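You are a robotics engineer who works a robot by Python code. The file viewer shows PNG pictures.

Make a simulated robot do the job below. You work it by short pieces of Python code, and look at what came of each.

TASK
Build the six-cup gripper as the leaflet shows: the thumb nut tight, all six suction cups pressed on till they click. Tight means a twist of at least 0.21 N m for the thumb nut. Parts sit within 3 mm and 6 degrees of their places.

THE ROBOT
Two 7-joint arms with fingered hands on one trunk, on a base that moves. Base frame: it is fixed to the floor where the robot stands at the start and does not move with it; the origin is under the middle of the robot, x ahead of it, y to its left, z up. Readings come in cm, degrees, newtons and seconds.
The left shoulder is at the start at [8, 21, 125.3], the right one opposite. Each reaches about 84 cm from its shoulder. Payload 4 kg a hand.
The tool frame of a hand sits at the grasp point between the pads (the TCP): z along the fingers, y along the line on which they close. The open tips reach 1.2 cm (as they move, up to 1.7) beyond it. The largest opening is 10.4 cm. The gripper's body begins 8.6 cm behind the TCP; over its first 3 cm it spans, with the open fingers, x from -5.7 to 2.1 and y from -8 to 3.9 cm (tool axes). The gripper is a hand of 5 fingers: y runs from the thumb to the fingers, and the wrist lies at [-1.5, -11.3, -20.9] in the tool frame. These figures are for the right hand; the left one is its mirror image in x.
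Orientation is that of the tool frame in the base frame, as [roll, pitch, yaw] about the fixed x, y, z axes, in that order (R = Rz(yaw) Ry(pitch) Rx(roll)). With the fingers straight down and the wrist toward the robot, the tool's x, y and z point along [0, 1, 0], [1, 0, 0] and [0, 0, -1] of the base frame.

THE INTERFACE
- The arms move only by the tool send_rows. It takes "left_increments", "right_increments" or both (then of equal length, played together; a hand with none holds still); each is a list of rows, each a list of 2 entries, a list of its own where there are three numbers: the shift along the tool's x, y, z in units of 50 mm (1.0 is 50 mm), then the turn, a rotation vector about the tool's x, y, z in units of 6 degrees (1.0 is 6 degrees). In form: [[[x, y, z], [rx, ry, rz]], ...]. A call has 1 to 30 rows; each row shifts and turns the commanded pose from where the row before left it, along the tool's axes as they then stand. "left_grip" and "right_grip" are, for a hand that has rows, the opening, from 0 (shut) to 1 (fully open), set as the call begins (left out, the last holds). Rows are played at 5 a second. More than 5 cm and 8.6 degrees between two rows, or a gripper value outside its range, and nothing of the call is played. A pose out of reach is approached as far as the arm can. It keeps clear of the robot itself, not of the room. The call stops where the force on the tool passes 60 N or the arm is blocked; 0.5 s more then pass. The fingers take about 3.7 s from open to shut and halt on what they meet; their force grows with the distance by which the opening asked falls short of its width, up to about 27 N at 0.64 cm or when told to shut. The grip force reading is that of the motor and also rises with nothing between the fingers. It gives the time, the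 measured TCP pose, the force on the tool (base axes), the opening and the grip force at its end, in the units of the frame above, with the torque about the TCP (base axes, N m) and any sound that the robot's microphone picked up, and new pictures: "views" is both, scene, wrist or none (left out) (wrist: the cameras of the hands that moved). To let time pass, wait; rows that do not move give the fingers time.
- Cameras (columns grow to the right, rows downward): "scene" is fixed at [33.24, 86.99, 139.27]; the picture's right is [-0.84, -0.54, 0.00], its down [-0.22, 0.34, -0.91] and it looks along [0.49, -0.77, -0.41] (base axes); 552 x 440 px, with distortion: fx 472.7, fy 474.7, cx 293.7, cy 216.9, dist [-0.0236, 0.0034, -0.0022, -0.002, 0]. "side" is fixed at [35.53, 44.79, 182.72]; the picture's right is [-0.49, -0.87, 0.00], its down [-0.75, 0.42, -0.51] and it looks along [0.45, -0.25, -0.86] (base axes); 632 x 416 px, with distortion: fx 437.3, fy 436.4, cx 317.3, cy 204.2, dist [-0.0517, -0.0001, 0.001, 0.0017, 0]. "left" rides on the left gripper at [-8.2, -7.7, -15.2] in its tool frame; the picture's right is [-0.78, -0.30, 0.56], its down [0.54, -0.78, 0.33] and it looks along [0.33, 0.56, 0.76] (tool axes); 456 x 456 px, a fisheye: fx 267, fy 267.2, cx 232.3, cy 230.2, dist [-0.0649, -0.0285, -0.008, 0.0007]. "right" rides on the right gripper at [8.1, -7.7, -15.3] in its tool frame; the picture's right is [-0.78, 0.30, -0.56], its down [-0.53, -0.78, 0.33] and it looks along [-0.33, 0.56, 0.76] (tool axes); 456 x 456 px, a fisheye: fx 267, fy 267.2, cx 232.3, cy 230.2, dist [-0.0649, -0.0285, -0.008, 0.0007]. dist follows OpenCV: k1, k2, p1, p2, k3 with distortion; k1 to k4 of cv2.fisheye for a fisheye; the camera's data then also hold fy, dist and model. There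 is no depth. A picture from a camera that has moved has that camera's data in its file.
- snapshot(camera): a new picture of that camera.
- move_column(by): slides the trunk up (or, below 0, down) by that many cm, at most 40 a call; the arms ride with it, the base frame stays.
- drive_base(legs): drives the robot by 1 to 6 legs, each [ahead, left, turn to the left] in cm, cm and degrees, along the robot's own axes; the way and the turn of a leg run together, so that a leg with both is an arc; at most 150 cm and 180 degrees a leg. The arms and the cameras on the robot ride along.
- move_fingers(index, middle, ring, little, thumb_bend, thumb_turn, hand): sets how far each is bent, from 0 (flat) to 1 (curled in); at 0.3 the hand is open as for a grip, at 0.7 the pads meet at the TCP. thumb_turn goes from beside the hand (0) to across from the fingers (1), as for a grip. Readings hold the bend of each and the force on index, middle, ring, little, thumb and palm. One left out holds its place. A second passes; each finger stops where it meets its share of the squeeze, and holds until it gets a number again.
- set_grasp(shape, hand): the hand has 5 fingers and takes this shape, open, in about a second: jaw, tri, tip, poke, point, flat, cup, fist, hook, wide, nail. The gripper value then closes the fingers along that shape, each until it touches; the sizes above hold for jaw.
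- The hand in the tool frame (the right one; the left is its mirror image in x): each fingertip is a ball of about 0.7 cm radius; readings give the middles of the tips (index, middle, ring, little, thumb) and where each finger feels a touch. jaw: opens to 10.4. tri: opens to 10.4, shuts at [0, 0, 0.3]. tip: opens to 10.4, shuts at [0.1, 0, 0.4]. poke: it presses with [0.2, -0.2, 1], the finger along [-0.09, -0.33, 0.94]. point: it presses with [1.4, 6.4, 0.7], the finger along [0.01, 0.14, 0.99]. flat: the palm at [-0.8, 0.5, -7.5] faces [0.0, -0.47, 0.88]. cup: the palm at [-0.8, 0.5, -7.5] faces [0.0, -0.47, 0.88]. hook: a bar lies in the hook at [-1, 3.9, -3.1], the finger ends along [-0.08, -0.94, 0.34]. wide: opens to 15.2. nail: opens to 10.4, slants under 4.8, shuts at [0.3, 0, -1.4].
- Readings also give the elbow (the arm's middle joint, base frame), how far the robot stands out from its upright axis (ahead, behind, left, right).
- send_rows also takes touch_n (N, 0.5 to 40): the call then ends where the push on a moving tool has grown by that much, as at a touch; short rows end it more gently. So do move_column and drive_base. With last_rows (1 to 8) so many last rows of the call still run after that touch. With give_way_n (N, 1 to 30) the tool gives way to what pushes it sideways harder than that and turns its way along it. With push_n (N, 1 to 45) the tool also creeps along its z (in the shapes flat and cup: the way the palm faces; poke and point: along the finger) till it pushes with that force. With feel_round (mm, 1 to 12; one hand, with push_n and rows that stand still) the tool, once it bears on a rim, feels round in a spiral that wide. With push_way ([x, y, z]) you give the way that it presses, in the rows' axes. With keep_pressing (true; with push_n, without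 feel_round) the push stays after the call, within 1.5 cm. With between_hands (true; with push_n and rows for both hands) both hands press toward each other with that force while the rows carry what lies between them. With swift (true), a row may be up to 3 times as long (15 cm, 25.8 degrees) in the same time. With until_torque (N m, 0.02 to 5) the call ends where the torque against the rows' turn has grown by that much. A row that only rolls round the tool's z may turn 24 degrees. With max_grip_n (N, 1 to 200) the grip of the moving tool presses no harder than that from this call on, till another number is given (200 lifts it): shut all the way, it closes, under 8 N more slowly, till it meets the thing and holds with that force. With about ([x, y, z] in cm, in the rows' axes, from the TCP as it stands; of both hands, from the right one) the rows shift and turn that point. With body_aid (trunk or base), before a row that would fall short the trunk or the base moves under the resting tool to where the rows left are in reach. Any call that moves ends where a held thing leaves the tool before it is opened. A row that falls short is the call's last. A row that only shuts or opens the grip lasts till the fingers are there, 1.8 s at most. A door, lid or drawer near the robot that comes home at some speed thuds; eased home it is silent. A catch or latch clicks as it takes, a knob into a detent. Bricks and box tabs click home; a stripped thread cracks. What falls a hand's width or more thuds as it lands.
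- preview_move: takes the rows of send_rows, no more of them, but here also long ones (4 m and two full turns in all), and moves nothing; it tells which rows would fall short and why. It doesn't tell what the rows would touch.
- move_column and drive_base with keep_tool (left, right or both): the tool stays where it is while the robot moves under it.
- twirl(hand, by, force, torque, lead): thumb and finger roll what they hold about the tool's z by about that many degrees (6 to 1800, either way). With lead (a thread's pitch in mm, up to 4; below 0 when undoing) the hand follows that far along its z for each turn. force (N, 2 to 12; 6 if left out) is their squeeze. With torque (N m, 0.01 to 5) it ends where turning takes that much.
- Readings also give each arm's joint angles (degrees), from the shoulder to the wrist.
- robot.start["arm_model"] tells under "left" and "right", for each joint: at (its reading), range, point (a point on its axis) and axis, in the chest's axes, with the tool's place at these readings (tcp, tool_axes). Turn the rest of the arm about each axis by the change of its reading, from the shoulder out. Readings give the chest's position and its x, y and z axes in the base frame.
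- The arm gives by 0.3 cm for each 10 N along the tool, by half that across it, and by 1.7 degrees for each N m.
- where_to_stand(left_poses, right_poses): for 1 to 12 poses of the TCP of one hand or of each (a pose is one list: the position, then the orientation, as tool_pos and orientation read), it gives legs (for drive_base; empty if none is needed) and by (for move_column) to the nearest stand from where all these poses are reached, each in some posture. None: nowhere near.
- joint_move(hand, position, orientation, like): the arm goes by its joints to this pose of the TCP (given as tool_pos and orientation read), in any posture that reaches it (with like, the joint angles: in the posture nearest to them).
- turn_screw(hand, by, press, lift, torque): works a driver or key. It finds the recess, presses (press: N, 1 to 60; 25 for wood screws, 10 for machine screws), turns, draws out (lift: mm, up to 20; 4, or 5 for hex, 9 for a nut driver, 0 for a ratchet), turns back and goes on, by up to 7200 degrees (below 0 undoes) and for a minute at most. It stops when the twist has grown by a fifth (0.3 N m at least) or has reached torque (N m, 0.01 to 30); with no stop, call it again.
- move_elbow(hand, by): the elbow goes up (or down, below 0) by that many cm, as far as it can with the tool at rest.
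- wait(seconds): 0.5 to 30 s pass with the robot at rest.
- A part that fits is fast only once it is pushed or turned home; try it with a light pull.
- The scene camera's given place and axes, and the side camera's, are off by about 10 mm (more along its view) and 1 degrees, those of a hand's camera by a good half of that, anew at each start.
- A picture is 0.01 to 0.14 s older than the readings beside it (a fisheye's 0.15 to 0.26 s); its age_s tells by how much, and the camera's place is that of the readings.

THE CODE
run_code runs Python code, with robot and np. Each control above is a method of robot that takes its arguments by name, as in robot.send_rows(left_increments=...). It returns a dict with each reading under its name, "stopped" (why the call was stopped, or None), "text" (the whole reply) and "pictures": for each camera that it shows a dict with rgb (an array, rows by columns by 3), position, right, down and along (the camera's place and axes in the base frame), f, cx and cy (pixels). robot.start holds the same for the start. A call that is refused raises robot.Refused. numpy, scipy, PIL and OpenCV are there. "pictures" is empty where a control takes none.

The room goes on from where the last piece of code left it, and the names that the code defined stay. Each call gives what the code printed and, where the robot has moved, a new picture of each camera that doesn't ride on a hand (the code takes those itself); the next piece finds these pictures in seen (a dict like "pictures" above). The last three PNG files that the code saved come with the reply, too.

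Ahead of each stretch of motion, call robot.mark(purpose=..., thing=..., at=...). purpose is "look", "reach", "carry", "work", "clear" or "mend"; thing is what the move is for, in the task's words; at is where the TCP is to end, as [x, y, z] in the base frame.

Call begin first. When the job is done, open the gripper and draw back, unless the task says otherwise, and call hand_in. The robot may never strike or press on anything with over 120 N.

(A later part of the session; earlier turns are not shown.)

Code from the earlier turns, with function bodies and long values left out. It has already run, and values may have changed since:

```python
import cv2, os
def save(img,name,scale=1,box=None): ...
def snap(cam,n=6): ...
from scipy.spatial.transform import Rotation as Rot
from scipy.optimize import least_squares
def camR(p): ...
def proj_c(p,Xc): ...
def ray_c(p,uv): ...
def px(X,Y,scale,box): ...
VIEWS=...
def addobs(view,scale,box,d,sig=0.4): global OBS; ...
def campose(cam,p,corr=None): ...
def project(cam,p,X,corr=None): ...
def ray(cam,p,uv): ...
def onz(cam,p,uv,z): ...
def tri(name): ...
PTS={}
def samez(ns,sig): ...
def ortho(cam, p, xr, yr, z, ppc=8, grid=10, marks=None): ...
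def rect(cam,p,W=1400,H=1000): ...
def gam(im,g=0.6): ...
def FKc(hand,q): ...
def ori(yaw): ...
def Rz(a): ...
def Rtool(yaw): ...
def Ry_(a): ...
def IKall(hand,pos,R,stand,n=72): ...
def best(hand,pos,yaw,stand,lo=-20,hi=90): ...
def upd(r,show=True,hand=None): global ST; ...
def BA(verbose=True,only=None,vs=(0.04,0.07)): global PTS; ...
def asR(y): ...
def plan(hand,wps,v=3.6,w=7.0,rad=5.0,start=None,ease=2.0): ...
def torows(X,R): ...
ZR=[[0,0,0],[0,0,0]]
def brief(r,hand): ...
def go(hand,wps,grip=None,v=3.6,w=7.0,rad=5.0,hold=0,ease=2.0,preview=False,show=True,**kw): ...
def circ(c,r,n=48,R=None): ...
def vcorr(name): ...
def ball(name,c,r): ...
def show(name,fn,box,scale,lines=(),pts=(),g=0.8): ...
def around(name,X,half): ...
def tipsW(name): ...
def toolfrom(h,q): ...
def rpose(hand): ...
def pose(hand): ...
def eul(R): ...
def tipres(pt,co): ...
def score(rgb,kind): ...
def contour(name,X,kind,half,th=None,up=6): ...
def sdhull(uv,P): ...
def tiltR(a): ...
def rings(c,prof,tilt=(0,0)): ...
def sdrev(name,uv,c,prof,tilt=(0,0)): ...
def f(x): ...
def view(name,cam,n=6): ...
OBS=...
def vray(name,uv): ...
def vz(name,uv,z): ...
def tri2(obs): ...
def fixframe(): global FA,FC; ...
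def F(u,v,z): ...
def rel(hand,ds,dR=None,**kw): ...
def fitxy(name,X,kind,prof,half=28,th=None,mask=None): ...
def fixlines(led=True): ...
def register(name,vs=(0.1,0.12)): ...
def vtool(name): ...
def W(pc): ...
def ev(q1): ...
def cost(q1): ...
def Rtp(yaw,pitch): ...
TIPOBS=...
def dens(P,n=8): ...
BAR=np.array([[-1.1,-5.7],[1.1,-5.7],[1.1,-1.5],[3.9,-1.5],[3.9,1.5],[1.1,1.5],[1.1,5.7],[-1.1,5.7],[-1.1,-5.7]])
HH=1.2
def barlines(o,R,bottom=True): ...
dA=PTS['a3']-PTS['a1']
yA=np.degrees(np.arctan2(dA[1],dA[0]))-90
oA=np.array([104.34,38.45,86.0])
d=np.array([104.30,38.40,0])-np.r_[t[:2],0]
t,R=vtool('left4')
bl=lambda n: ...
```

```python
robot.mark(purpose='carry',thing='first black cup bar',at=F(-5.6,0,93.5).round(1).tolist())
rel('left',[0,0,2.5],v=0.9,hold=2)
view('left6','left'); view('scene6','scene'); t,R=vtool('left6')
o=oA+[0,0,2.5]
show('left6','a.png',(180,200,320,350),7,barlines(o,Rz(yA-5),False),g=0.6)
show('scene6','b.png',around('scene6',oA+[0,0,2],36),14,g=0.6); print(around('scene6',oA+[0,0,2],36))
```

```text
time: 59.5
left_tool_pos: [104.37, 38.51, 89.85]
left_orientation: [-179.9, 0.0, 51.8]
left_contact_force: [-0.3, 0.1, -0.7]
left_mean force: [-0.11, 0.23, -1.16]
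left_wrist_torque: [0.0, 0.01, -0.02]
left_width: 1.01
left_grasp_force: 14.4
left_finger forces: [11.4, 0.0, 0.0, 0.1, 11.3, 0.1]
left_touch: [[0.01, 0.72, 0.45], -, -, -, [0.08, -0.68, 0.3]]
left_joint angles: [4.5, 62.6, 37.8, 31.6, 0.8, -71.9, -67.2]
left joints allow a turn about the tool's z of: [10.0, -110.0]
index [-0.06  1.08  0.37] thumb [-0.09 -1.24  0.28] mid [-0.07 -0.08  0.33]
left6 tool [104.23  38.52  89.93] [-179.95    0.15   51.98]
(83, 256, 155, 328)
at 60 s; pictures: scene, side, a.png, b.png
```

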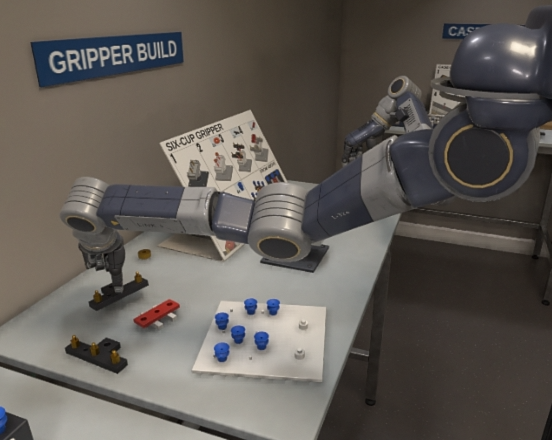

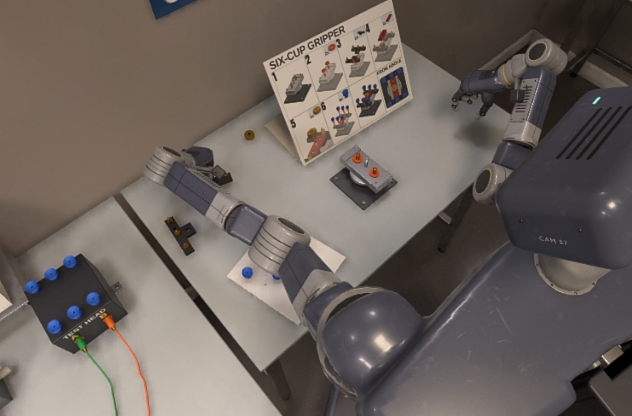

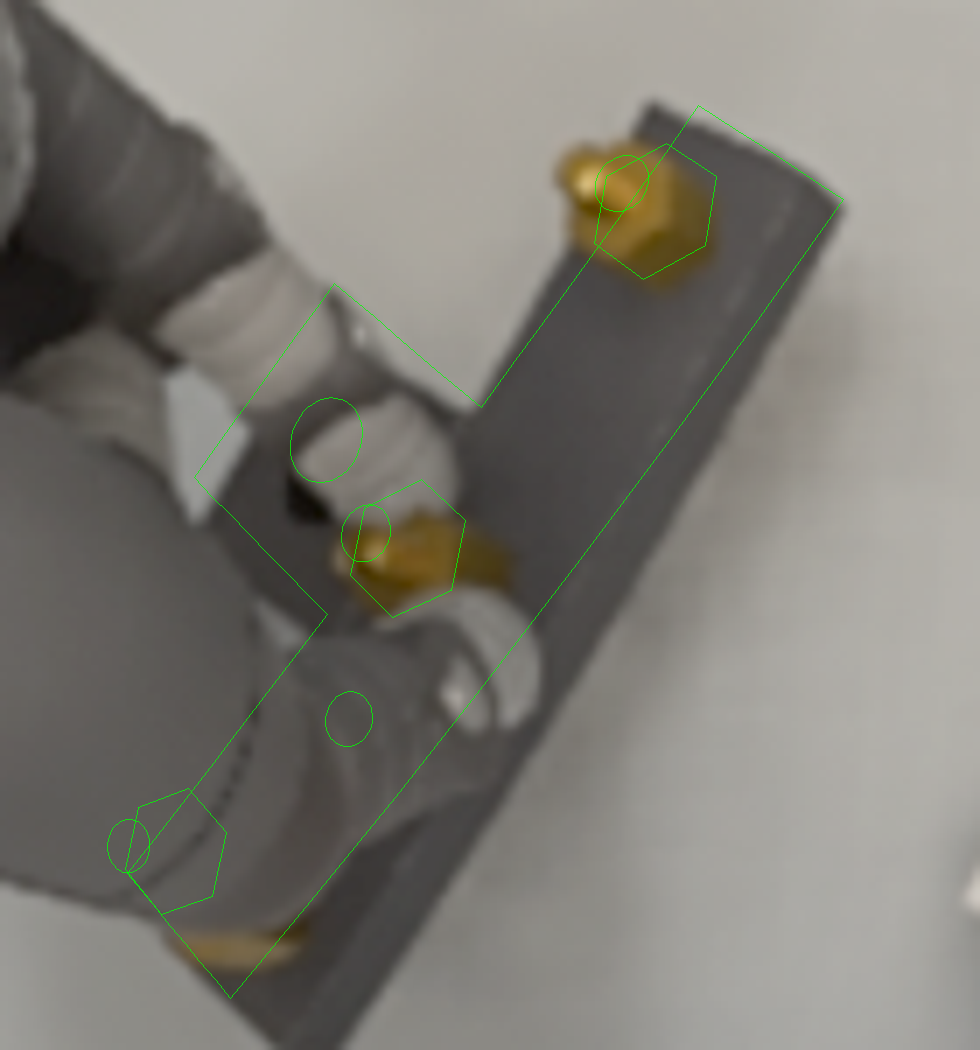

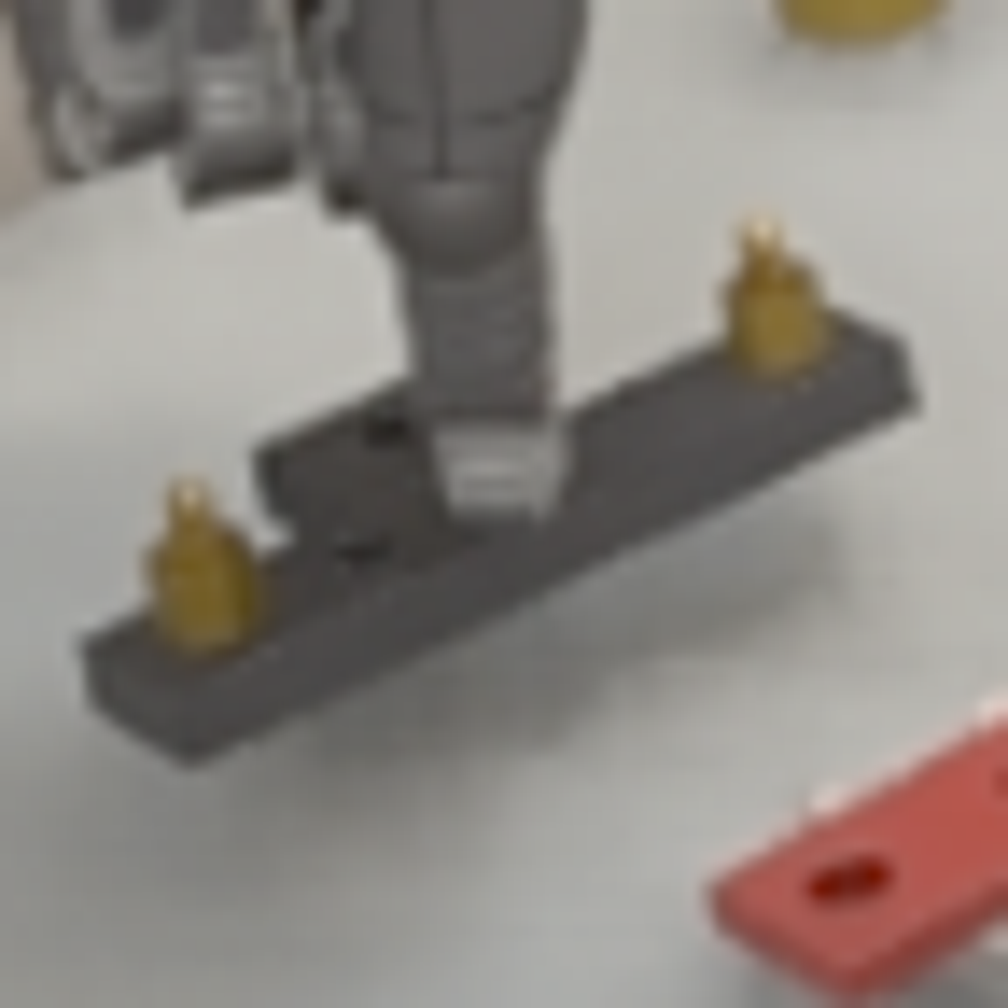

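```python
from scipy.ndimage import map_coordinates
def xR(x): return Rot.from_euler('xyz',x[3:6],degrees=True).as_matrix()
def fitpts(obs,x0,prior=None):
    def f(x):
        R=xR(x); r=[(project(*VIEWS[v],x[:3]+R@np.array(m,float),vcorr(v))[0]-uv)/0.4 for v,m,uv in obs]
        if prior: r.append(prior(x))
        return np.concatenate(r)
    s=least_squares(f,np.array(x0,float),loss='soft_l1',f_scale=1.5); print('pts fit',s.x,'res',(np.linalg.norm(s.fun[:2*len(obs)].reshape(-1,2),axis=1)*.4).round(1)); return s.x
def ob(v,sc,box,l): return [(v,m,np.array(px(*uv,sc,box))) for m,uv in l]
def prism_edges(poly,th,o_model,step=0.3):
    # visible silhouette edges of a prism (top z=0) seen from o_model
    E=[]; poly=np.array(poly,float)
    for a,b in zip(poly[:-1],poly[1:]):
        d=(b-a); L=np.linalg.norm(d); d=d/L; n=np.array([d[1],-d[0]]); front=(o_model[:2]-a)@n>0
        for s in np.arange(0.25,L-0.2,step): E.append((np.r_[a+d*s,-th if front else 0],np.r_[d,0],np.r_[n,0]))
    return E
def hidden_by_hand(v,X,hview):
    # rough capsules for the fingers of the holding hand
    t,R=vtool(hview); sx=1 if VIEWS[hview][0]=='right' else -1; ft=VIEWS[hview][1]['tips']; yi,yt=ft[0][1],ft[4][1]
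    caps=[([0,yi,.4],[0,yi+1.3,-1.3],.95),([0,yi+1.3,-1.3],[.3,4.3,-3.2],1.1),([.3,4.3,-3.2],[.5,2.5,-7],1.3),([0,yt,.3],[0,yt-1.2,-1.3],1.1),([0,yt-1.2,-1.3],[0,yt-2,-4],1.2),([0,yt-2,-4],[0,-3,-9],1.9),([-1,3.2,-2.1],[-1,.3,-3],1.0),([-2.8,3,-2.6],[-2.6,0,-3.6],1.0),([-4.3,2.5,-3.5],[-3.8,0,-4.4],1.0)]
    o,_=campose(*VIEWS[v],vcorr(v)); X=np.atleast_2d(X); d=o-X; d/=np.linalg.norm(d,axis=1)[:,None]
    Q=((X[:,None,:]+d[:,None,:]*np.arange(0,15,.3)[None,:,None])-t)@R*[sx,1,1]; h=np.zeros(len(X),bool)
    for a,b,r in caps:
        a=np.array(a);b=np.array(b); u=np.clip((Q-a)@(b-a)/((b-a)@(b-a)),0,1); h|=(np.linalg.norm(Q-a-u[...,None]*(b-a),axis=2)<r).any(1)
    return h
def fitedges(vs,x,poly,th,hview=None,kind='dark',rng=(2.5,1.5,1.2),prior=None,ptobs=(),ming=6):
    x=np.array(x,float)
    for rr in rng:
        data=[]
        for v in vs:
            cam,q=VIEWS[v]; R=xR(x); o,_=campose(cam,q,vcorr(v)); E=prism_edges(poly,th,R.T@(o-x[:3]))
            M=np.array([e[0] for e in E]); D=np.array([e[1] for e in E]); Nn=np.array([e[2] for e in E]); pr=lambda A:project(cam,q,x[:3]+A@R.T,vcorr(v))
            u=pr(M); tg=pr(M+0.05*D)-u; tg/=np.linalg.norm(tg,axis=1)[:,None]; n=np.c_[tg[:,1],-tg[:,0]]; n*=np.sign(((pr(M+0.05*Nn)-u)*n).sum(1))[:,None]
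            S=score(q['rgb'],kind); ss=np.arange(-rr-.5,rr+.51,.1); C=u[:,None,:]+n[:,None,:]*ss[None,:,None]
            I=map_coordinates(S,[C[...,1],C[...,0]],order=3,mode='nearest'); G=(I[:,:-10]-I[:,10:]); k=G.argmax(1); g=G.max(1)
            ok=(g>ming)&(k>0)&(k<G.shape[1]-1)
            if kind=='dark': ok&=map_coordinates(score(q['rgb'],'brass'),[C[...,1],C[...,0]],order=1,mode='nearest').max(1)<25
            if hview: ok&=~hidden_by_hand(v,x[:3]+M@R.T,hview)
            data.append((v,M[ok],(u+n*(ss[k]+.5)[:,None])[ok],n[ok]))
        def f(y):
            R=xR(y); r=[(((project(*VIEWS[v],y[:3]+M@R.T,vcorr(v))-U)*n).sum(1)+y[6+i])/0.5 for i,(v,M,U,n) in enumerate(data) if len(M)]
            r+=[(project(*VIEWS[v],y[:3]+R@np.array(m,float),vcorr(v))[0]-uv)/0.3 for v,m,uv in ptobs]
            r.append(y[6:]/0.15)
            if prior: r.append(prior(y))
            return np.concatenate(r)
        s=least_squares(f,np.r_[x,np.zeros(len(vs))],loss='cauchy',f_scale=1); x=s.x[:6]
    print('edge fit',x,'bias',s.x[6:],'sd',np.sqrt(np.diag(np.linalg.pinv(s.jac.T@s.jac)))[:6],'n',[len(d[1]) for d in data],'mad %.2f'%(np.median(abs(s.fun))*.5)); return x
# check the model on the bar as it lay
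xa=fitedges(['left3','scene0','side0','right1','right5','left2'],[104.34,38.45,86,0,0,yA],BAR,1.0)
xb=fitedges(['left3','scene0','side0','left1','right5'],[95.1,51.03,86,0,0,-82.5],BAR,1.0)
obs=ob('scene6',14,(83,256),[((1.1,5.7,0),(78,641)),((-1.1,5.7,-1),(190,772)),((-1.1,-5.7,-1),(921,407)),((-1.1,-5.7,0),(905,344)),((3.9,1.5,0),(251,453)),((0,4.4,2),(188,497)),((0,-4.4,2),(761,236)),((0,2.2,0),(364,551))])+ob('left6',7,(180,200),[((1.1,-5.7,0),(651,95)),((-1.1,-5.7,-1),(847,207)),((0,-4.4,2),(584,175)),((0,0,2),(361,556))])
x=fitpts(obs,np.r_[o,0,0,yA]); x=fitedges(['left6','scene6'],x,BAR,1.0,'left6',ptobs=obs)
show('left6','a.png',(180,200,320,370),6,barlines(x[:3],xR(x)),g=0.6)
show('scene6','b.png',(83,256,155,328),14,barlines(x[:3],xR(x)),g=0.6)
show('left3','c.png',(212,222,322,352),8,barlines(xa[:3],xR(xa)),g=0.6)
```

```text
edge fit [104.38  38.46  85.86   0.09   0.33  -8.  ] bias [0.93 0.52 0.39 0.48 0.44 0.39] sd [0.01 0.01 0.02 0.23 0.41 0.17] n [48, 76, 86, 83, 78, 74] mad 0.10
edge fit [ 95.19  51.04  85.86  -0.     0.1  -82.39] bias [0.85 0.65 0.33 0.24 0.39] sd [0.01 0.01 0.01 0.18 0.49 0.12] n [60, 76, 83, 84, 78] mad 0.12
pts fit [104.13  38.59  88.49  -1.05   2.46  -6.01] res [0.4 0.7 0.9 0.6 0.6 0.2 0.7 0.3 1.7 0.7 0.3 1.1]
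edge fit [104.11  38.56  88.41  -0.17   2.93  -5.45] bias [0.28 0.51] sd [0.03 0.01 0.03 0.28 0.56 0.27] n [25, 73] mad 0.10
at 60 s; pictures: a.png, b.png, c.png
```

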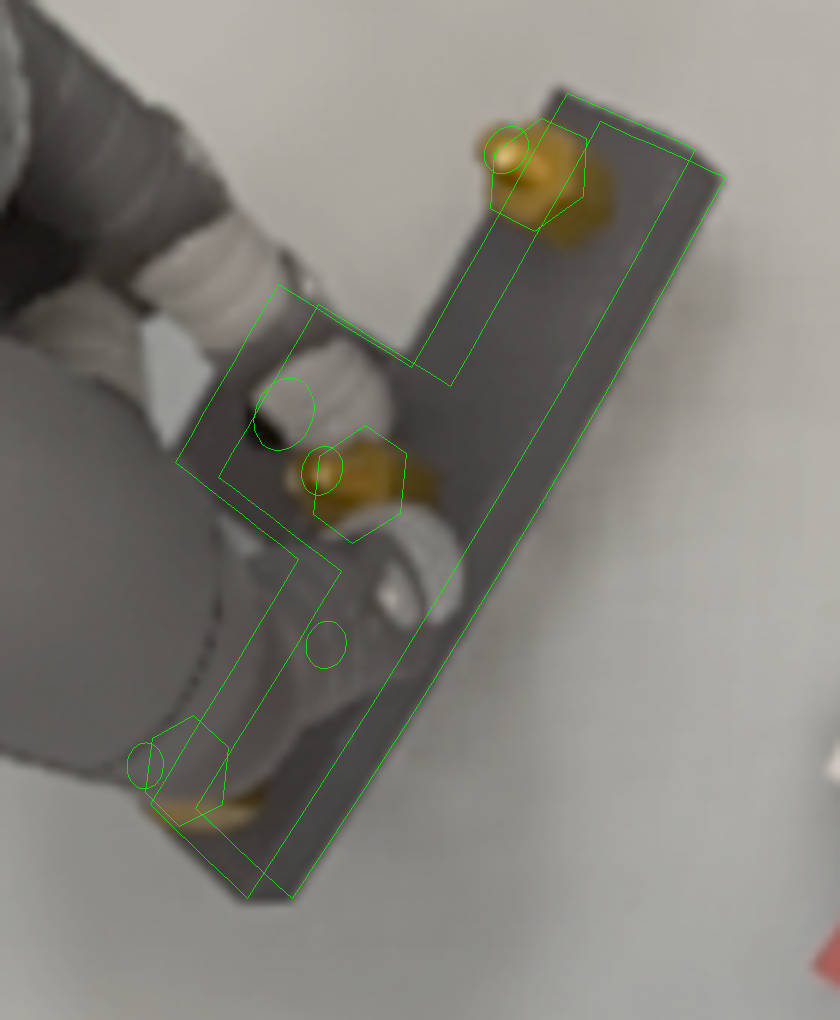

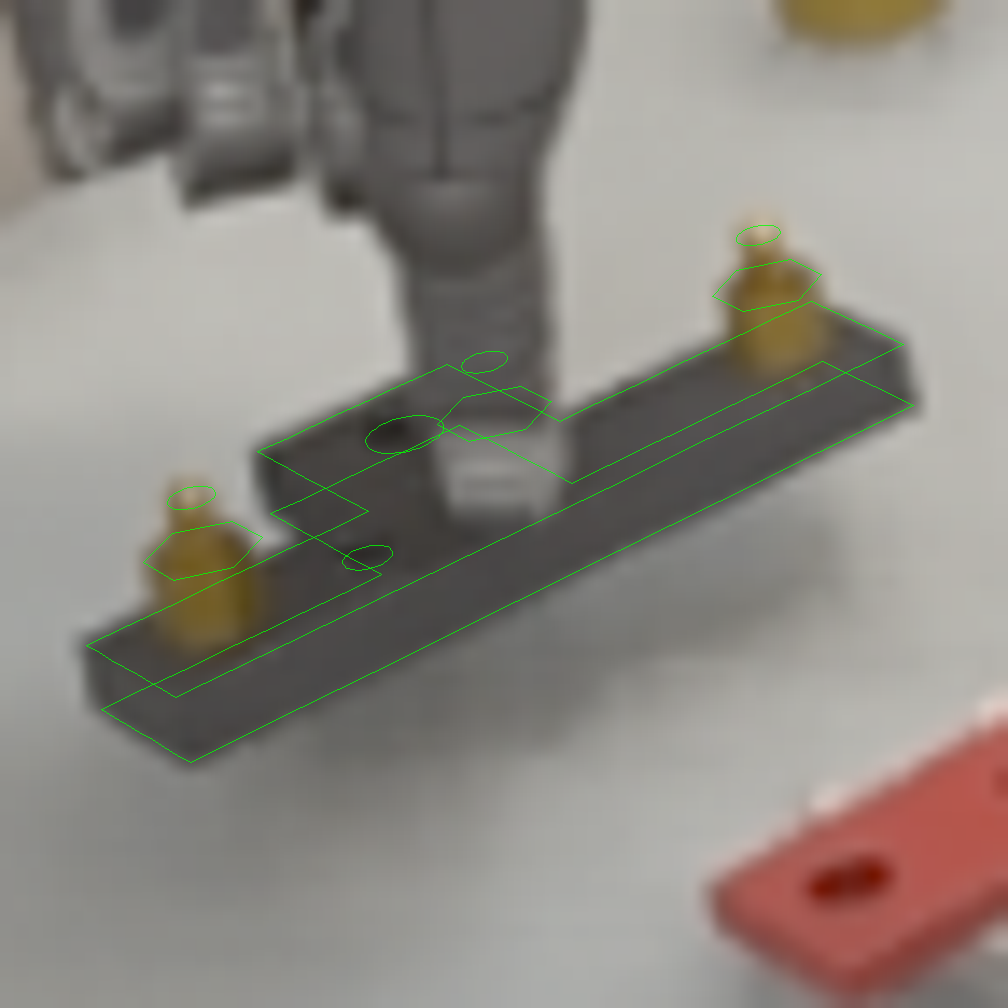

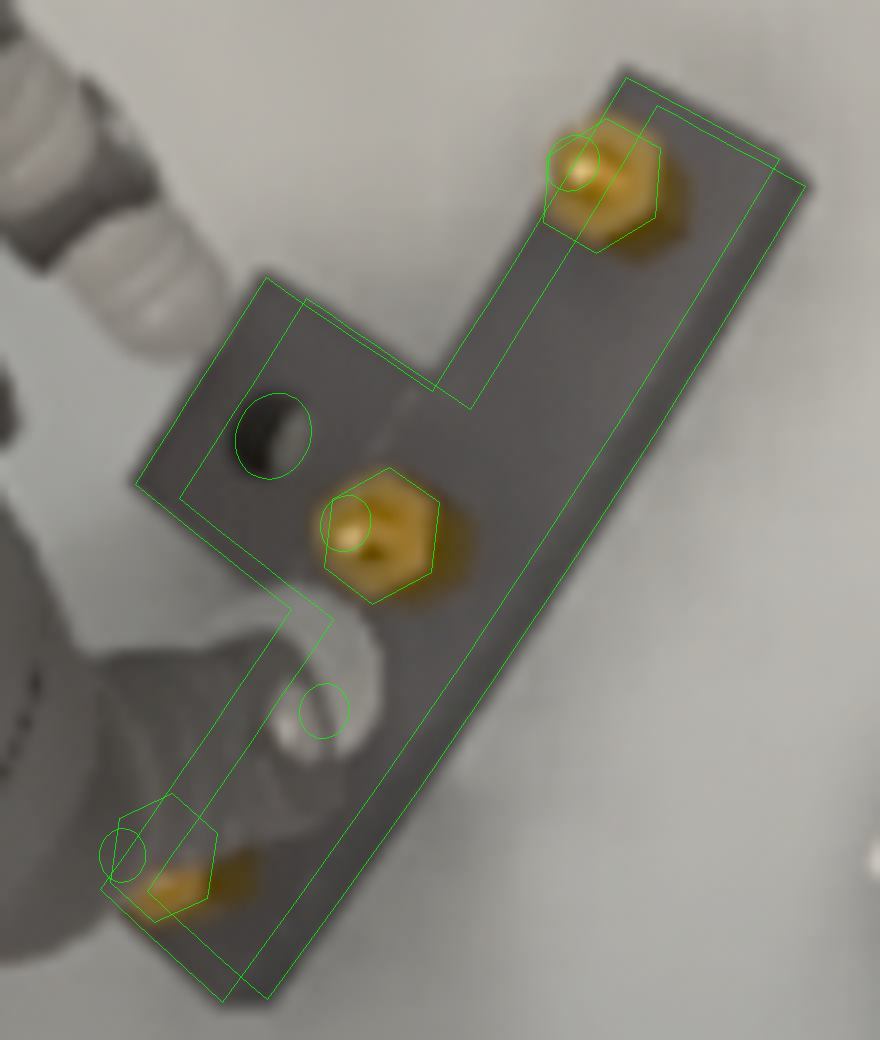

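```python
TH=1.2
def barlines(o,R,bottom=True):
    L=[dens(np.c_[BAR,np.zeros(9)]),circ([2.6,0,0],.52),circ([0,2.2,0],.32)]
    if bottom: L.append(dens(np.c_[BAR,-TH*np.ones(9)]))
    for v in(-4.4,0,4.4): L+=[circ([0,v,HH],.72,7),circ([0,v,2.0],.3)]
    return [np.array(o)+l@R.T for l in L]
xa=fitedges(['left3','scene0','side0','right1','right5','left2'],xa,BAR,TH)
xb=fitedges(['left3','scene0','side0','left1','right5'],xb,BAR,TH)
x=fitedges(['left6','scene6'],x,BAR,TH,'left6')
t,R=vtool('left6'); Ho=R.T@(x[:3]-t); HR=R.T@xR(x); print(Ho)
def toolfor(o,Rb): 
    Rt=Rb@HR.T; return np.array(o)-Rt@Ho,Rt
tg,Rg=toolfor(F(-5.6,0,96.4),Rz(FA)); print(tg,eul(Rg))
wp=[(t+[-2,0,7],R),((t+tg)/2*[1,1,0]+[0,0,101],Rtool(-29)),(tg*[1,1,0]+[0,0,101],Rg),(tg,Rg)]
go('left',wp,preview=True,v=2.6,rad=5,ease=4)
```

```text
edge fit [104.38  38.45  85.97   0.02   0.74  -8.04] bias [0.67 0.16 0.22 0.3  0.14 0.02] sd [0.01 0.01 0.02 0.23 0.38 0.17] n [77, 77, 86, 83, 78, 73] mad 0.10
edge fit [ 95.18  51.05  85.97  -0.05  -0.31 -82.41] bias [0.52 0.21 0.26 0.12 0.08] sd [0.02 0.01 0.01 0.19 0.49 0.13] n [67, 77, 80, 84, 77] mad 0.13
edge fit [104.21  38.57  88.45  -0.12   2.5   -5.3 ] bias [0.58 0.06] sd [0.02 0.02 0.03 0.39 0.74 0.32] n [42, 73] mad 0.13
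[ 0.03 -0.04  1.48]
[81.46  0.49 97.88] [178.02  -1.3   70.03]
25 rows; every row is in reach
left fingertips at the last pose, as now bent (base frame): [[82.4, 0.0, 97.6], [81.3, 1.2, 103.8], [81.6, 2.9, 104.5], [81.9, 4.0, 105.0], [80.3, 0.8, 97.7]]
at 60 s; pictures: scene, side
```

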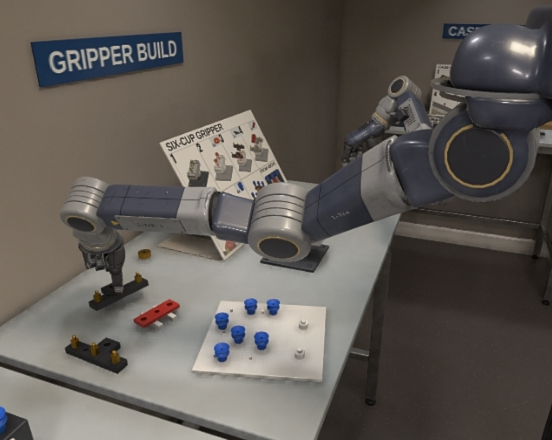

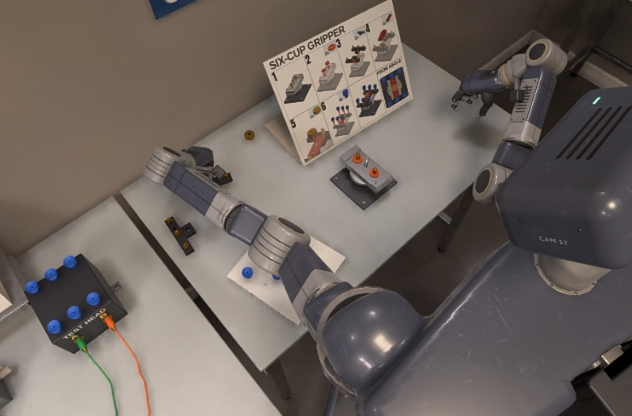

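```python
go('left',wp,v=2.6,rad=5,ease=4)
def views(n,cams=('left','right','side','scene')):
    for c in cams: view(c+n,c)
    # the parked hand keeps its registration as long as it does not move
views('20'); t,R=vtool('left20'); o=t+R@Ho; Rb=R@HR
fp=[PTS[k] for k in['f1','f2','f3','f4','h1','h2','h3','h4']]
show('left20','a.png',(170,190,350,400),5.5,barlines(o,Rb)+fixlines(False),fp,g=0.6)
show('right20','b.png',(33,7,173,157),8,barlines(o,Rb)+fixlines(False),fp,g=0.6)
```

```text
time: 65.4
left_tool_pos: [81.56, 0.4, 97.87]
left_orientation: [178.0, -1.0, 69.6]
left_contact_force: [0.3, -0.1, -1.7]
left_wrist_torque: [0.04, 0.0, 0.02]
left_width: 0.96
left_grasp_force: 14.2
left_finger forces: [11.5, 0.1, 0.1, 0.1, 11.8, 0.0]
left_touch: [[-0.01, 0.58, 0.43], -, -, -, [-0.09, -0.87, 0.27]]
left_joint angles: [-63.3, 37.3, 26.3, 90.7, -26.6, -84.9, 8.7]
left joints allow a turn about the tool's z of: [160.0, -120.0]
index [-0.11  0.98  0.48] thumb [-0.09 -1.35  0.34] mid [-0.1  -0.19  0.41]
left20 tool [81.58  0.45 97.84] [177.84  -1.1   69.76]
right20 tool [ 85.68 -28.33  97.94] [180.     0.07 124.96]
at 65 s; pictures: scene, side, a.png, b.png
```

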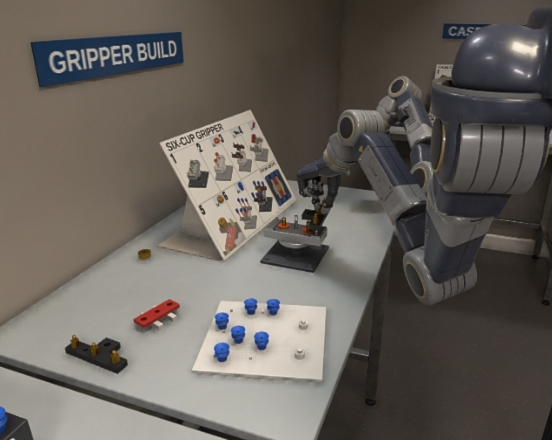

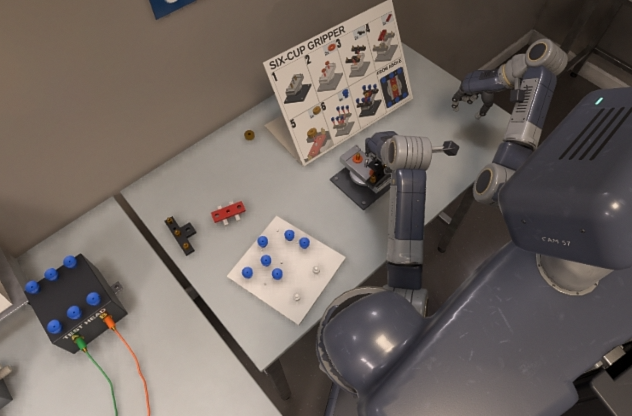

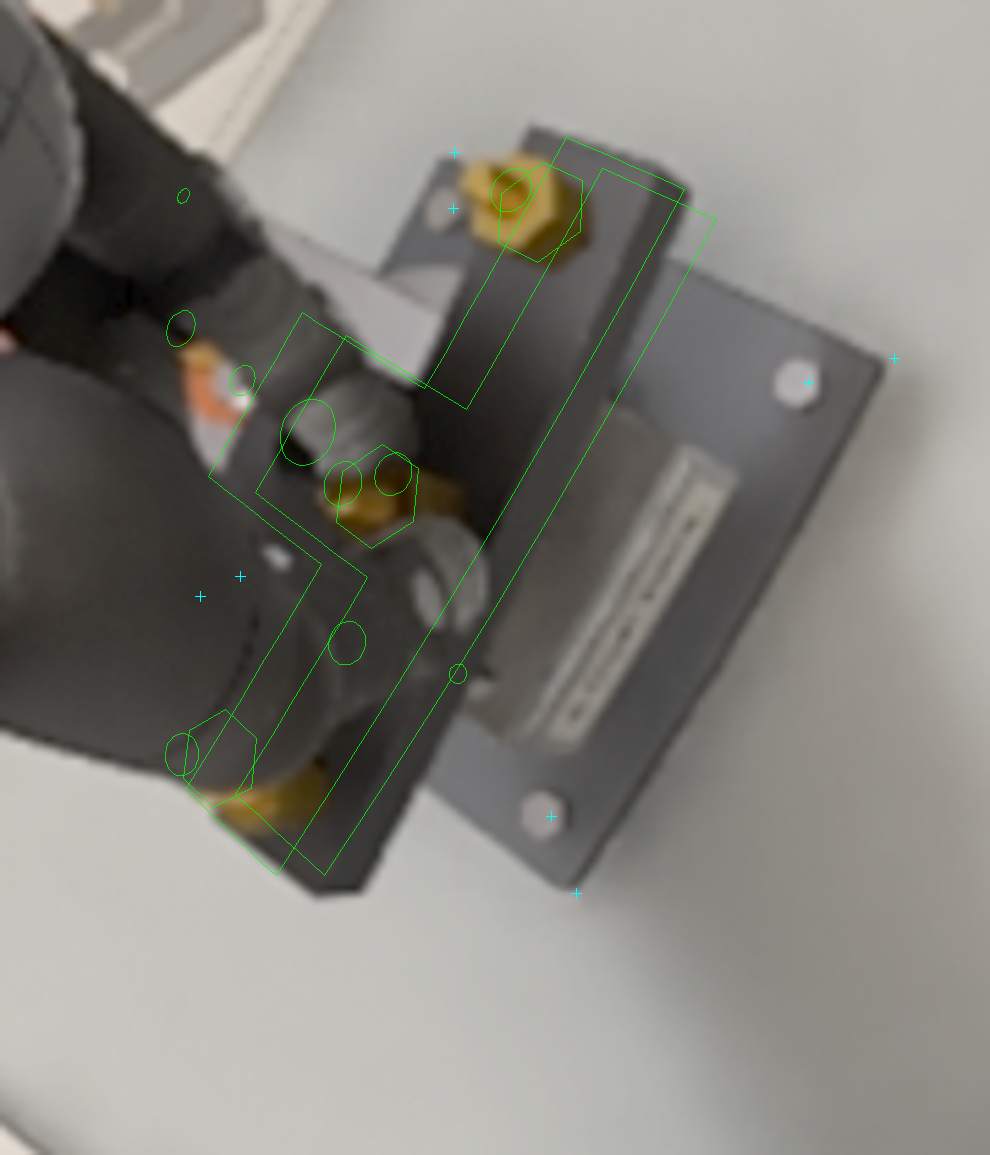

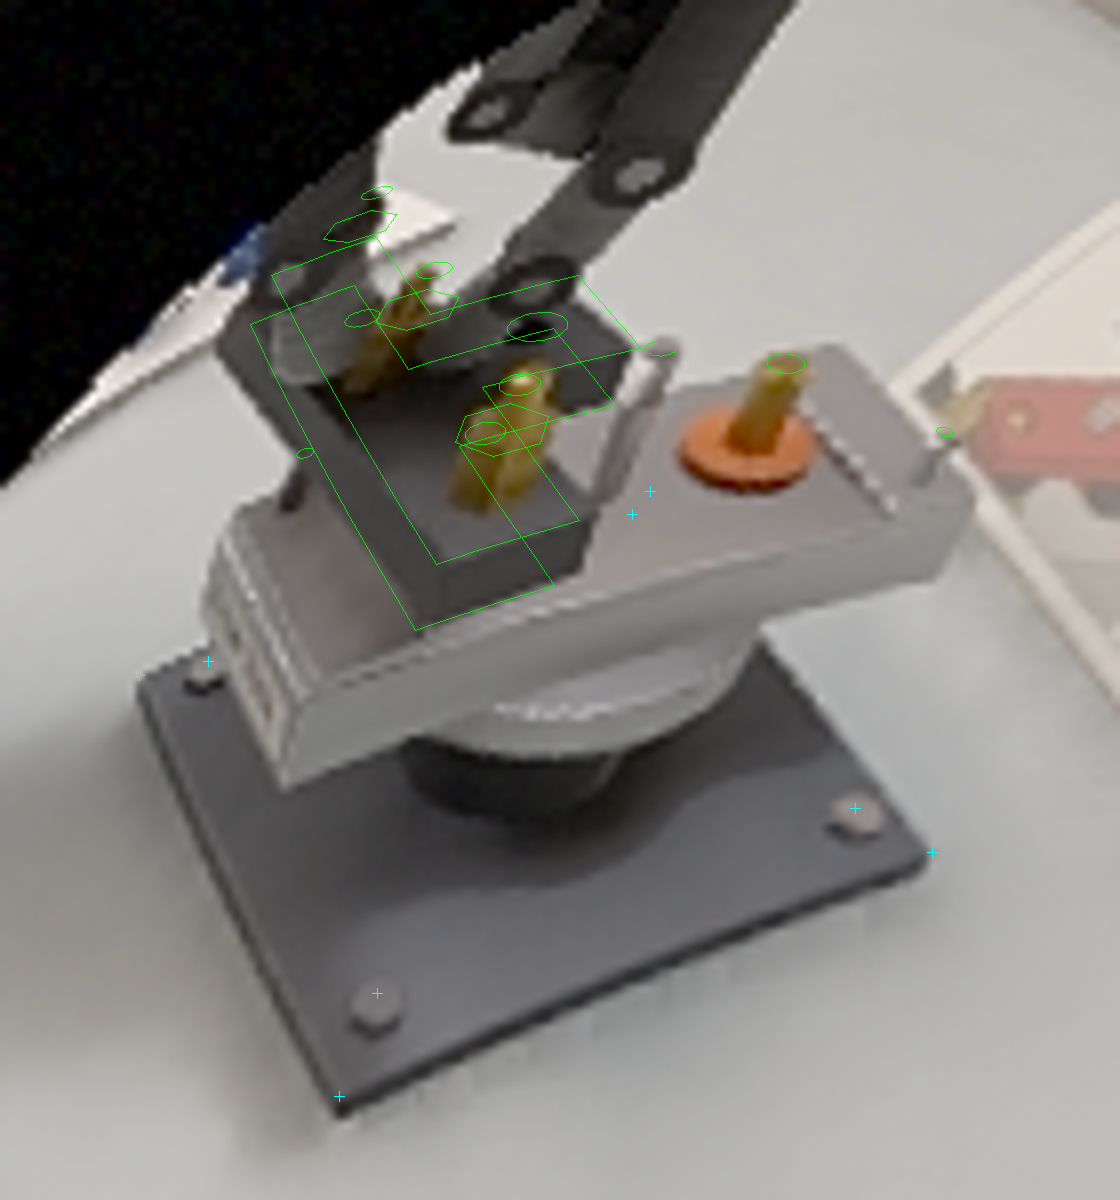

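```python
def gray(v): return cv2.cvtColor(VIEWS[v][1]['rgb'],cv2.COLOR_RGB2GRAY).astype(np.float32)
def track(ref,new,names,half=6,srch=5,minc=0.85,sig=0.3):
    global OBS
    A,B=gray(ref),gray(new); g=np.arange(-half,half+.01,.5); GX,GY=np.meshgrid(g,g)
    for o in [o for o in OBS if o[0]==ref and o[1] in names]:
        n=o[1]; uv=o[2]+np.c_[GX.ravel(),GY.ravel()]; T=map_coordinates(A,[uv[:,1],uv[:,0]],order=1,mode='nearest'); T=(T-T.mean())/T.std()
        u2=project(*VIEWS[new],vz(ref,uv,PTS[n][2]),vcorr(new)); c0=u2[len(u2)//2]
        def ncc(d):
            S=map_coordinates(B,[u2[:,1]+d[1],u2[:,0]+d[0]],order=1,mode='nearest'); return (T*(S-S.mean())).mean()/(S.std()+1e-6)
        d=np.zeros(2)
        for st,k in [(1,srch),(.25,3),(.06,3)]:
            d=max((d+st*np.array([i,j]) for i in range(-k,k+1) for j in range(-k,k+1)),key=ncc)
        OBS=[q for q in OBS if not(q[0]==new and q[1]==n)]
        if ncc(d)>minc: OBS.append((new,n,c0+d,sig))
RREF=['f2','f3','f4','h3','h4','L4','t1','pF']
track('right13','right20',RREF); register('right20')
addobs('left20',5.5,(170,190),dict(f4=(443,156),f3=(885,363),f2=(568,894),h3=(796,383),h2=(543,815),h4=(445,208)),0.3); register('left20')
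obs=ob('left20',5.5,(170,190),[((1.1,-5.7,0),(532,125)),((-1.1,-5.7,-TH),(692,191)),((-1.1,5.7,0),(316,896)),((-1.1,5.7,-TH),(364,890)),((0,-4.4,2),(484,180))])+ob('right20',8,(33,7),[((-1.1,5.7,-TH),(215,348)),((1.1,-5.7,-TH),(580,569)),((-1.1,-5.7,-TH),(428,626)),((2.6,0,0),(530,330)),((0,-4.4,2),(529,376)),((0,0,2),(428,274))])
x=fitpts(obs,np.r_[o,0,0,FA+5]); x=fitedges(['left20','right20','scene20'],x,BAR,TH,'left20',ptobs=obs)
print('in fixture',Rz(-FA)@(x[:3]-FC),Rz(-FA)@(x[:3]+xR(x)@[2.6,0,-TH]-FC),Rz(-FA)@(x[:3]+xR(x)@[0,2.2,-TH]-FC))
show('left20','a.png',(170,190,350,400),5.5,barlines(x[:3],xR(x))+fixlines(False),fp,g=0.6)
show('right20','b.png',(50,20,140,110),12,barlines(x[:3],xR(x))+fixlines(False),fp,g=0.6)
show('scene20','c.png',(275,185,345,250),15,barlines(x[:3],xR(x)),g=0.6)
```

```text
register right20 [ 0.03  0.06 -0.01] [ 0.03 -0.01  0.04] res {'f2': 0.4, 'f3': 0.5, 'f4': 0.3, 'h4': 0.5, 'pF': 0.1, 't1': 0.6, 'L4': 1.1}
register left20 [-0.1  -0.11  0.02] [0.01 0.16 0.04] res {'f4': 0.5, 'f3': 0.6, 'f2': 0.2, 'h3': 0.4, 'h2': 0.3, 'h4': 0.4}
pts fit [81.39  0.29 96.46 -2.34 -0.24 17.7 ] res [0.3 0.3 0.6 0.2 0.2 0.7 0.6 1.8 1.3 0.5 1.2]
edge fit [81.44  0.31 96.36 -2.87 -0.65 17.22] bias [0.58 0.2  0.02] sd [0.02 0.02 0.03 0.34 0.48 0.25] n [35, 51, 49] mad 0.21
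in fixture [-5.71 -0.21 96.36] [-3.1  -0.07 95.19] [-5.86  1.92 95.05]
at 65 s; pictures: a.png, b.png, c.png
```

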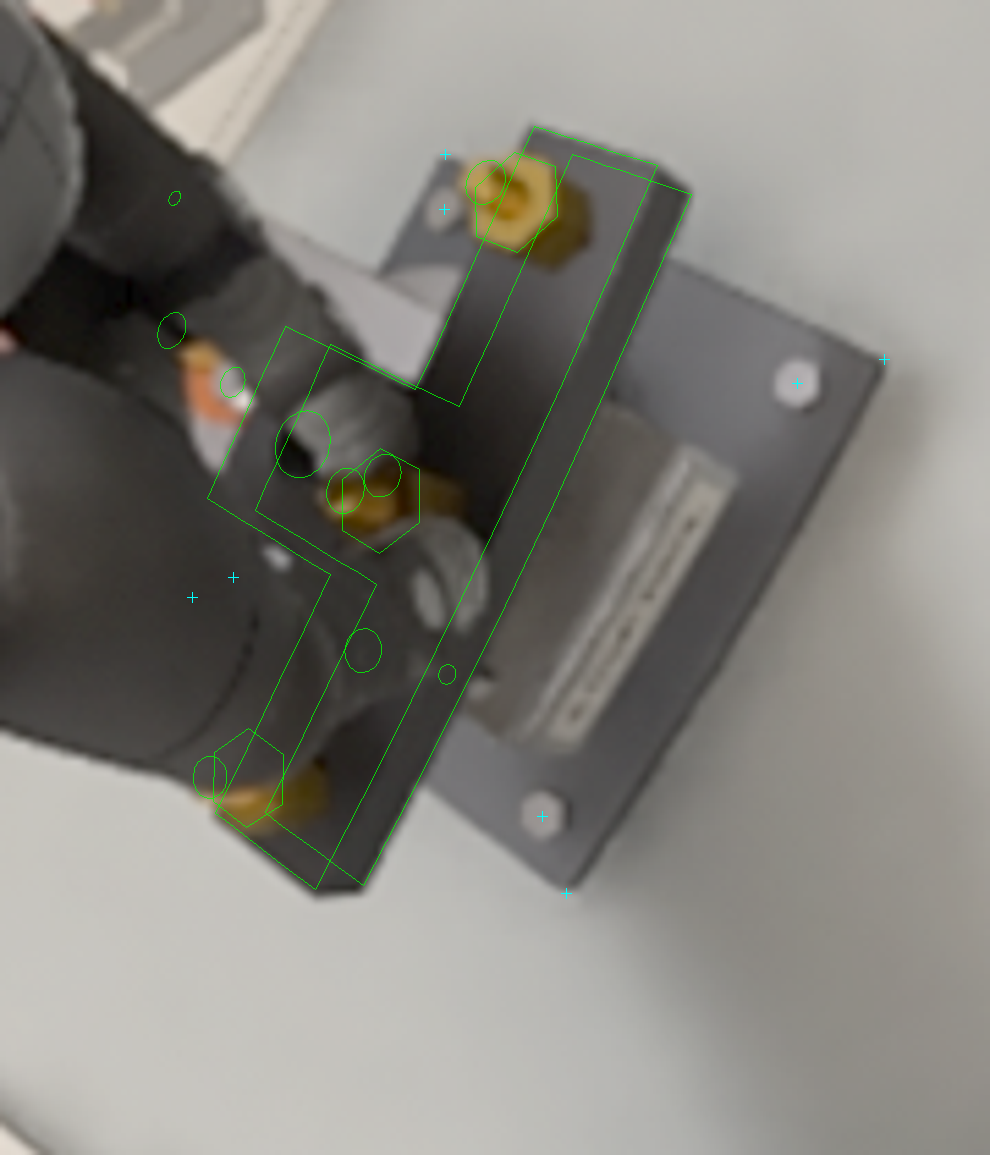

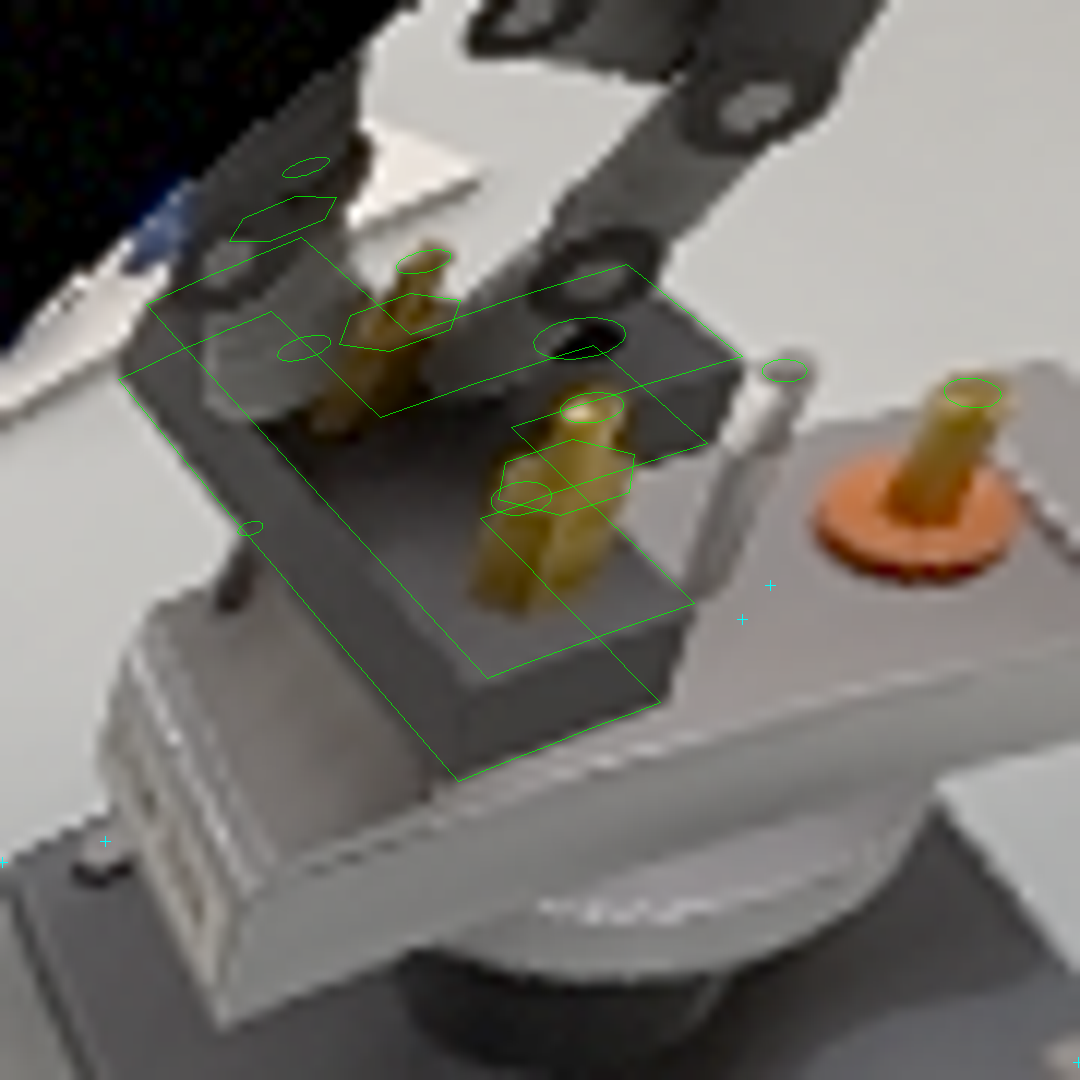

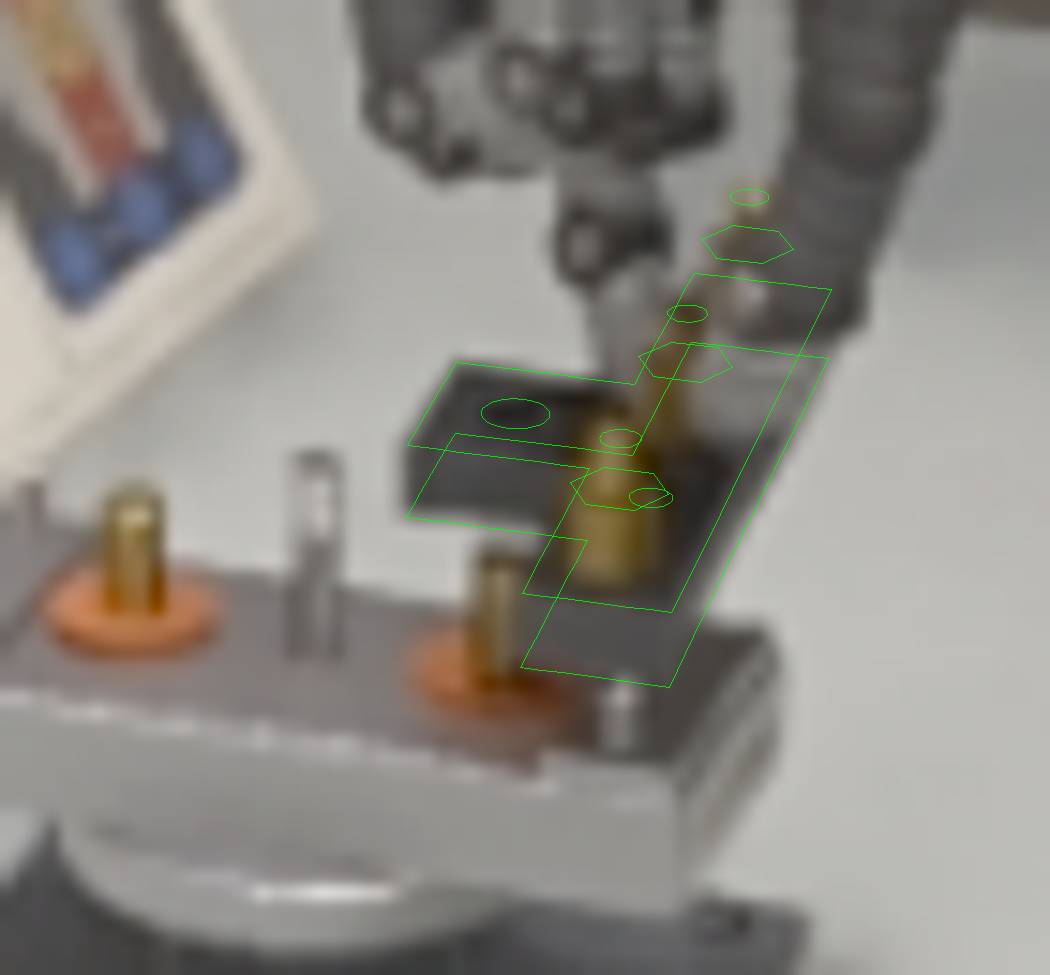

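```python
def go(hand,wps,grip=None,v=3.6,w=7.0,rad=5.0,hold=0,ease=2.0,preview=False,show=True,start=None,**kw):
    rows=(torows(*plan(hand,wps,v,w,rad,start=start,ease=ease)) if wps else [])+[ZR]*hold
    if preview:
        print(len(rows),'rows;',robot.preview_move(**{hand+'_increments':rows})['text'].split('\n')[0]); return
    a={hand+'_increments':rows}
    if grip is not None: a[hand+'_grip']=float(grip)
    r=upd(robot.send_rows(**a,**kw),False)
    if show: brief(r,hand)
    return r
t,R=vtool('left20'); Ho=R.T@(x[:3]-t); HR=R.T@xR(x); print(Ho,eul(HR))
tg,Rg=toolfor(F(-5.6,0,95.55),Rz(FA))
go('left',[(tg,Rg)],start=(t,R),v=0.6,w=3,ease=1)
def measure_bar(n,prevL,lref):
    global t,R,x,Ho,HR
    views(n); track('right13','right'+n,RREF); register('right'+n); track(prevL,'left'+n,lref); register('left'+n)
    t,R=vtool('left'+n); x=np.r_[t+R@Ho,eul(R@HR)]
    x=fitedges(['left'+n,'right'+n,'scene'+n],x,BAR,TH,'left'+n,rng=(3,2,1.5,1.2))
    Ho=R.T@(x[:3]-t); HR=R.T@xR(x); print('in hand',Ho,eul(HR))
    print('in fixture',Rz(-FA)@(x[:3]-FC),'hole',Rz(-FA)@(x[:3]+xR(x)@[2.6,0,-TH]-FC),'pinhole',Rz(-FA)@(x[:3]+xR(x)@[0,2.2,-TH]-FC))
    show('left'+n,'a.png',(170,190,370,400),5,barlines(x[:3],xR(x))+fixlines(False),fp,g=0.6)
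    show('right'+n,'b.png',around('right'+n,x[:3],45),11,barlines(x[:3],xR(x))+fixlines(False),fp,g=0.6)
    show('scene'+n,'c.png',around('scene'+n,x[:3],33),15,barlines(x[:3],xR(x)),g=0.6)
LREF=['f2','f3','f4','h2','h3','h4']
measure_bar('21','left20',LREF)
```

```text
[-0.03 -0.08  1.47] [177.59  -1.6   52.43]
time: 66.3
left_tool_pos: [81.51, 0.62, 97.3]
left_orientation: [-180.0, -3.0, 65.6]
left_contact_force: [0.3, 0.7, -0.4]
left_wrist_torque: [0.01, -0.01, 0.0]
left_width: 0.96
left_grasp_force: 14.4
left_finger forces: [11.5, 0.1, 0.1, 0.1, 11.9, 0.1]
left_touch: [[0.02, 0.57, 0.46], -, -, -, [-0.08, -0.83, 0.31]]
left_joint angles: [-62.0, 37.9, 25.8, 89.1, -24.9, -86.0, 3.9]
left joints allow a turn about the tool's z of: [140.0, -120.0]
index [-0.11  0.98  0.48] thumb [-0.09 -1.35  0.34] mid [-0.1  -0.19  0.41]
left21 tool [81.59  0.55 97.26] [179.97  -3.06  65.76]
right21 tool [ 85.68 -28.33  97.94] [180.     0.08 124.97]
register right21 [ 0.04  0.04 -0.01] [ 0.03 -0.01  0.04] res {'f2': 0.3, 'f3': 0.4, 'f4': 0.3, 'h4': 0.5, 'pF': 0.0, 't1': 0.5, 'L4': 1.2}
register left21 [ 0.04 -0.07  0.07] [ 0.02 -0.09 -0.4 ] res {'f4': 0.3, 'f3': 0.6, 'f2': 0.2, 'h3': 0.1, 'h2': 0.8}
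edge fit [81.47  0.5  96.01  0.45  2.96 11.98] bias [-0.42  0.55  0.22] sd [0.04 0.03 0.08 0.9  1.08 0.56] n [21, 53, 50] mad 0.13
in hand [-0.12 -0.16  1.32] [178.24  -4.86  54.24]
in fixture [-5.63 -0.03 96.01] hole [-3.1  -0.05 94.68] pinhole [-5.67  2.18 94.83]
at 66 s; pictures: scene, side, a.png, b.png, c.png
```

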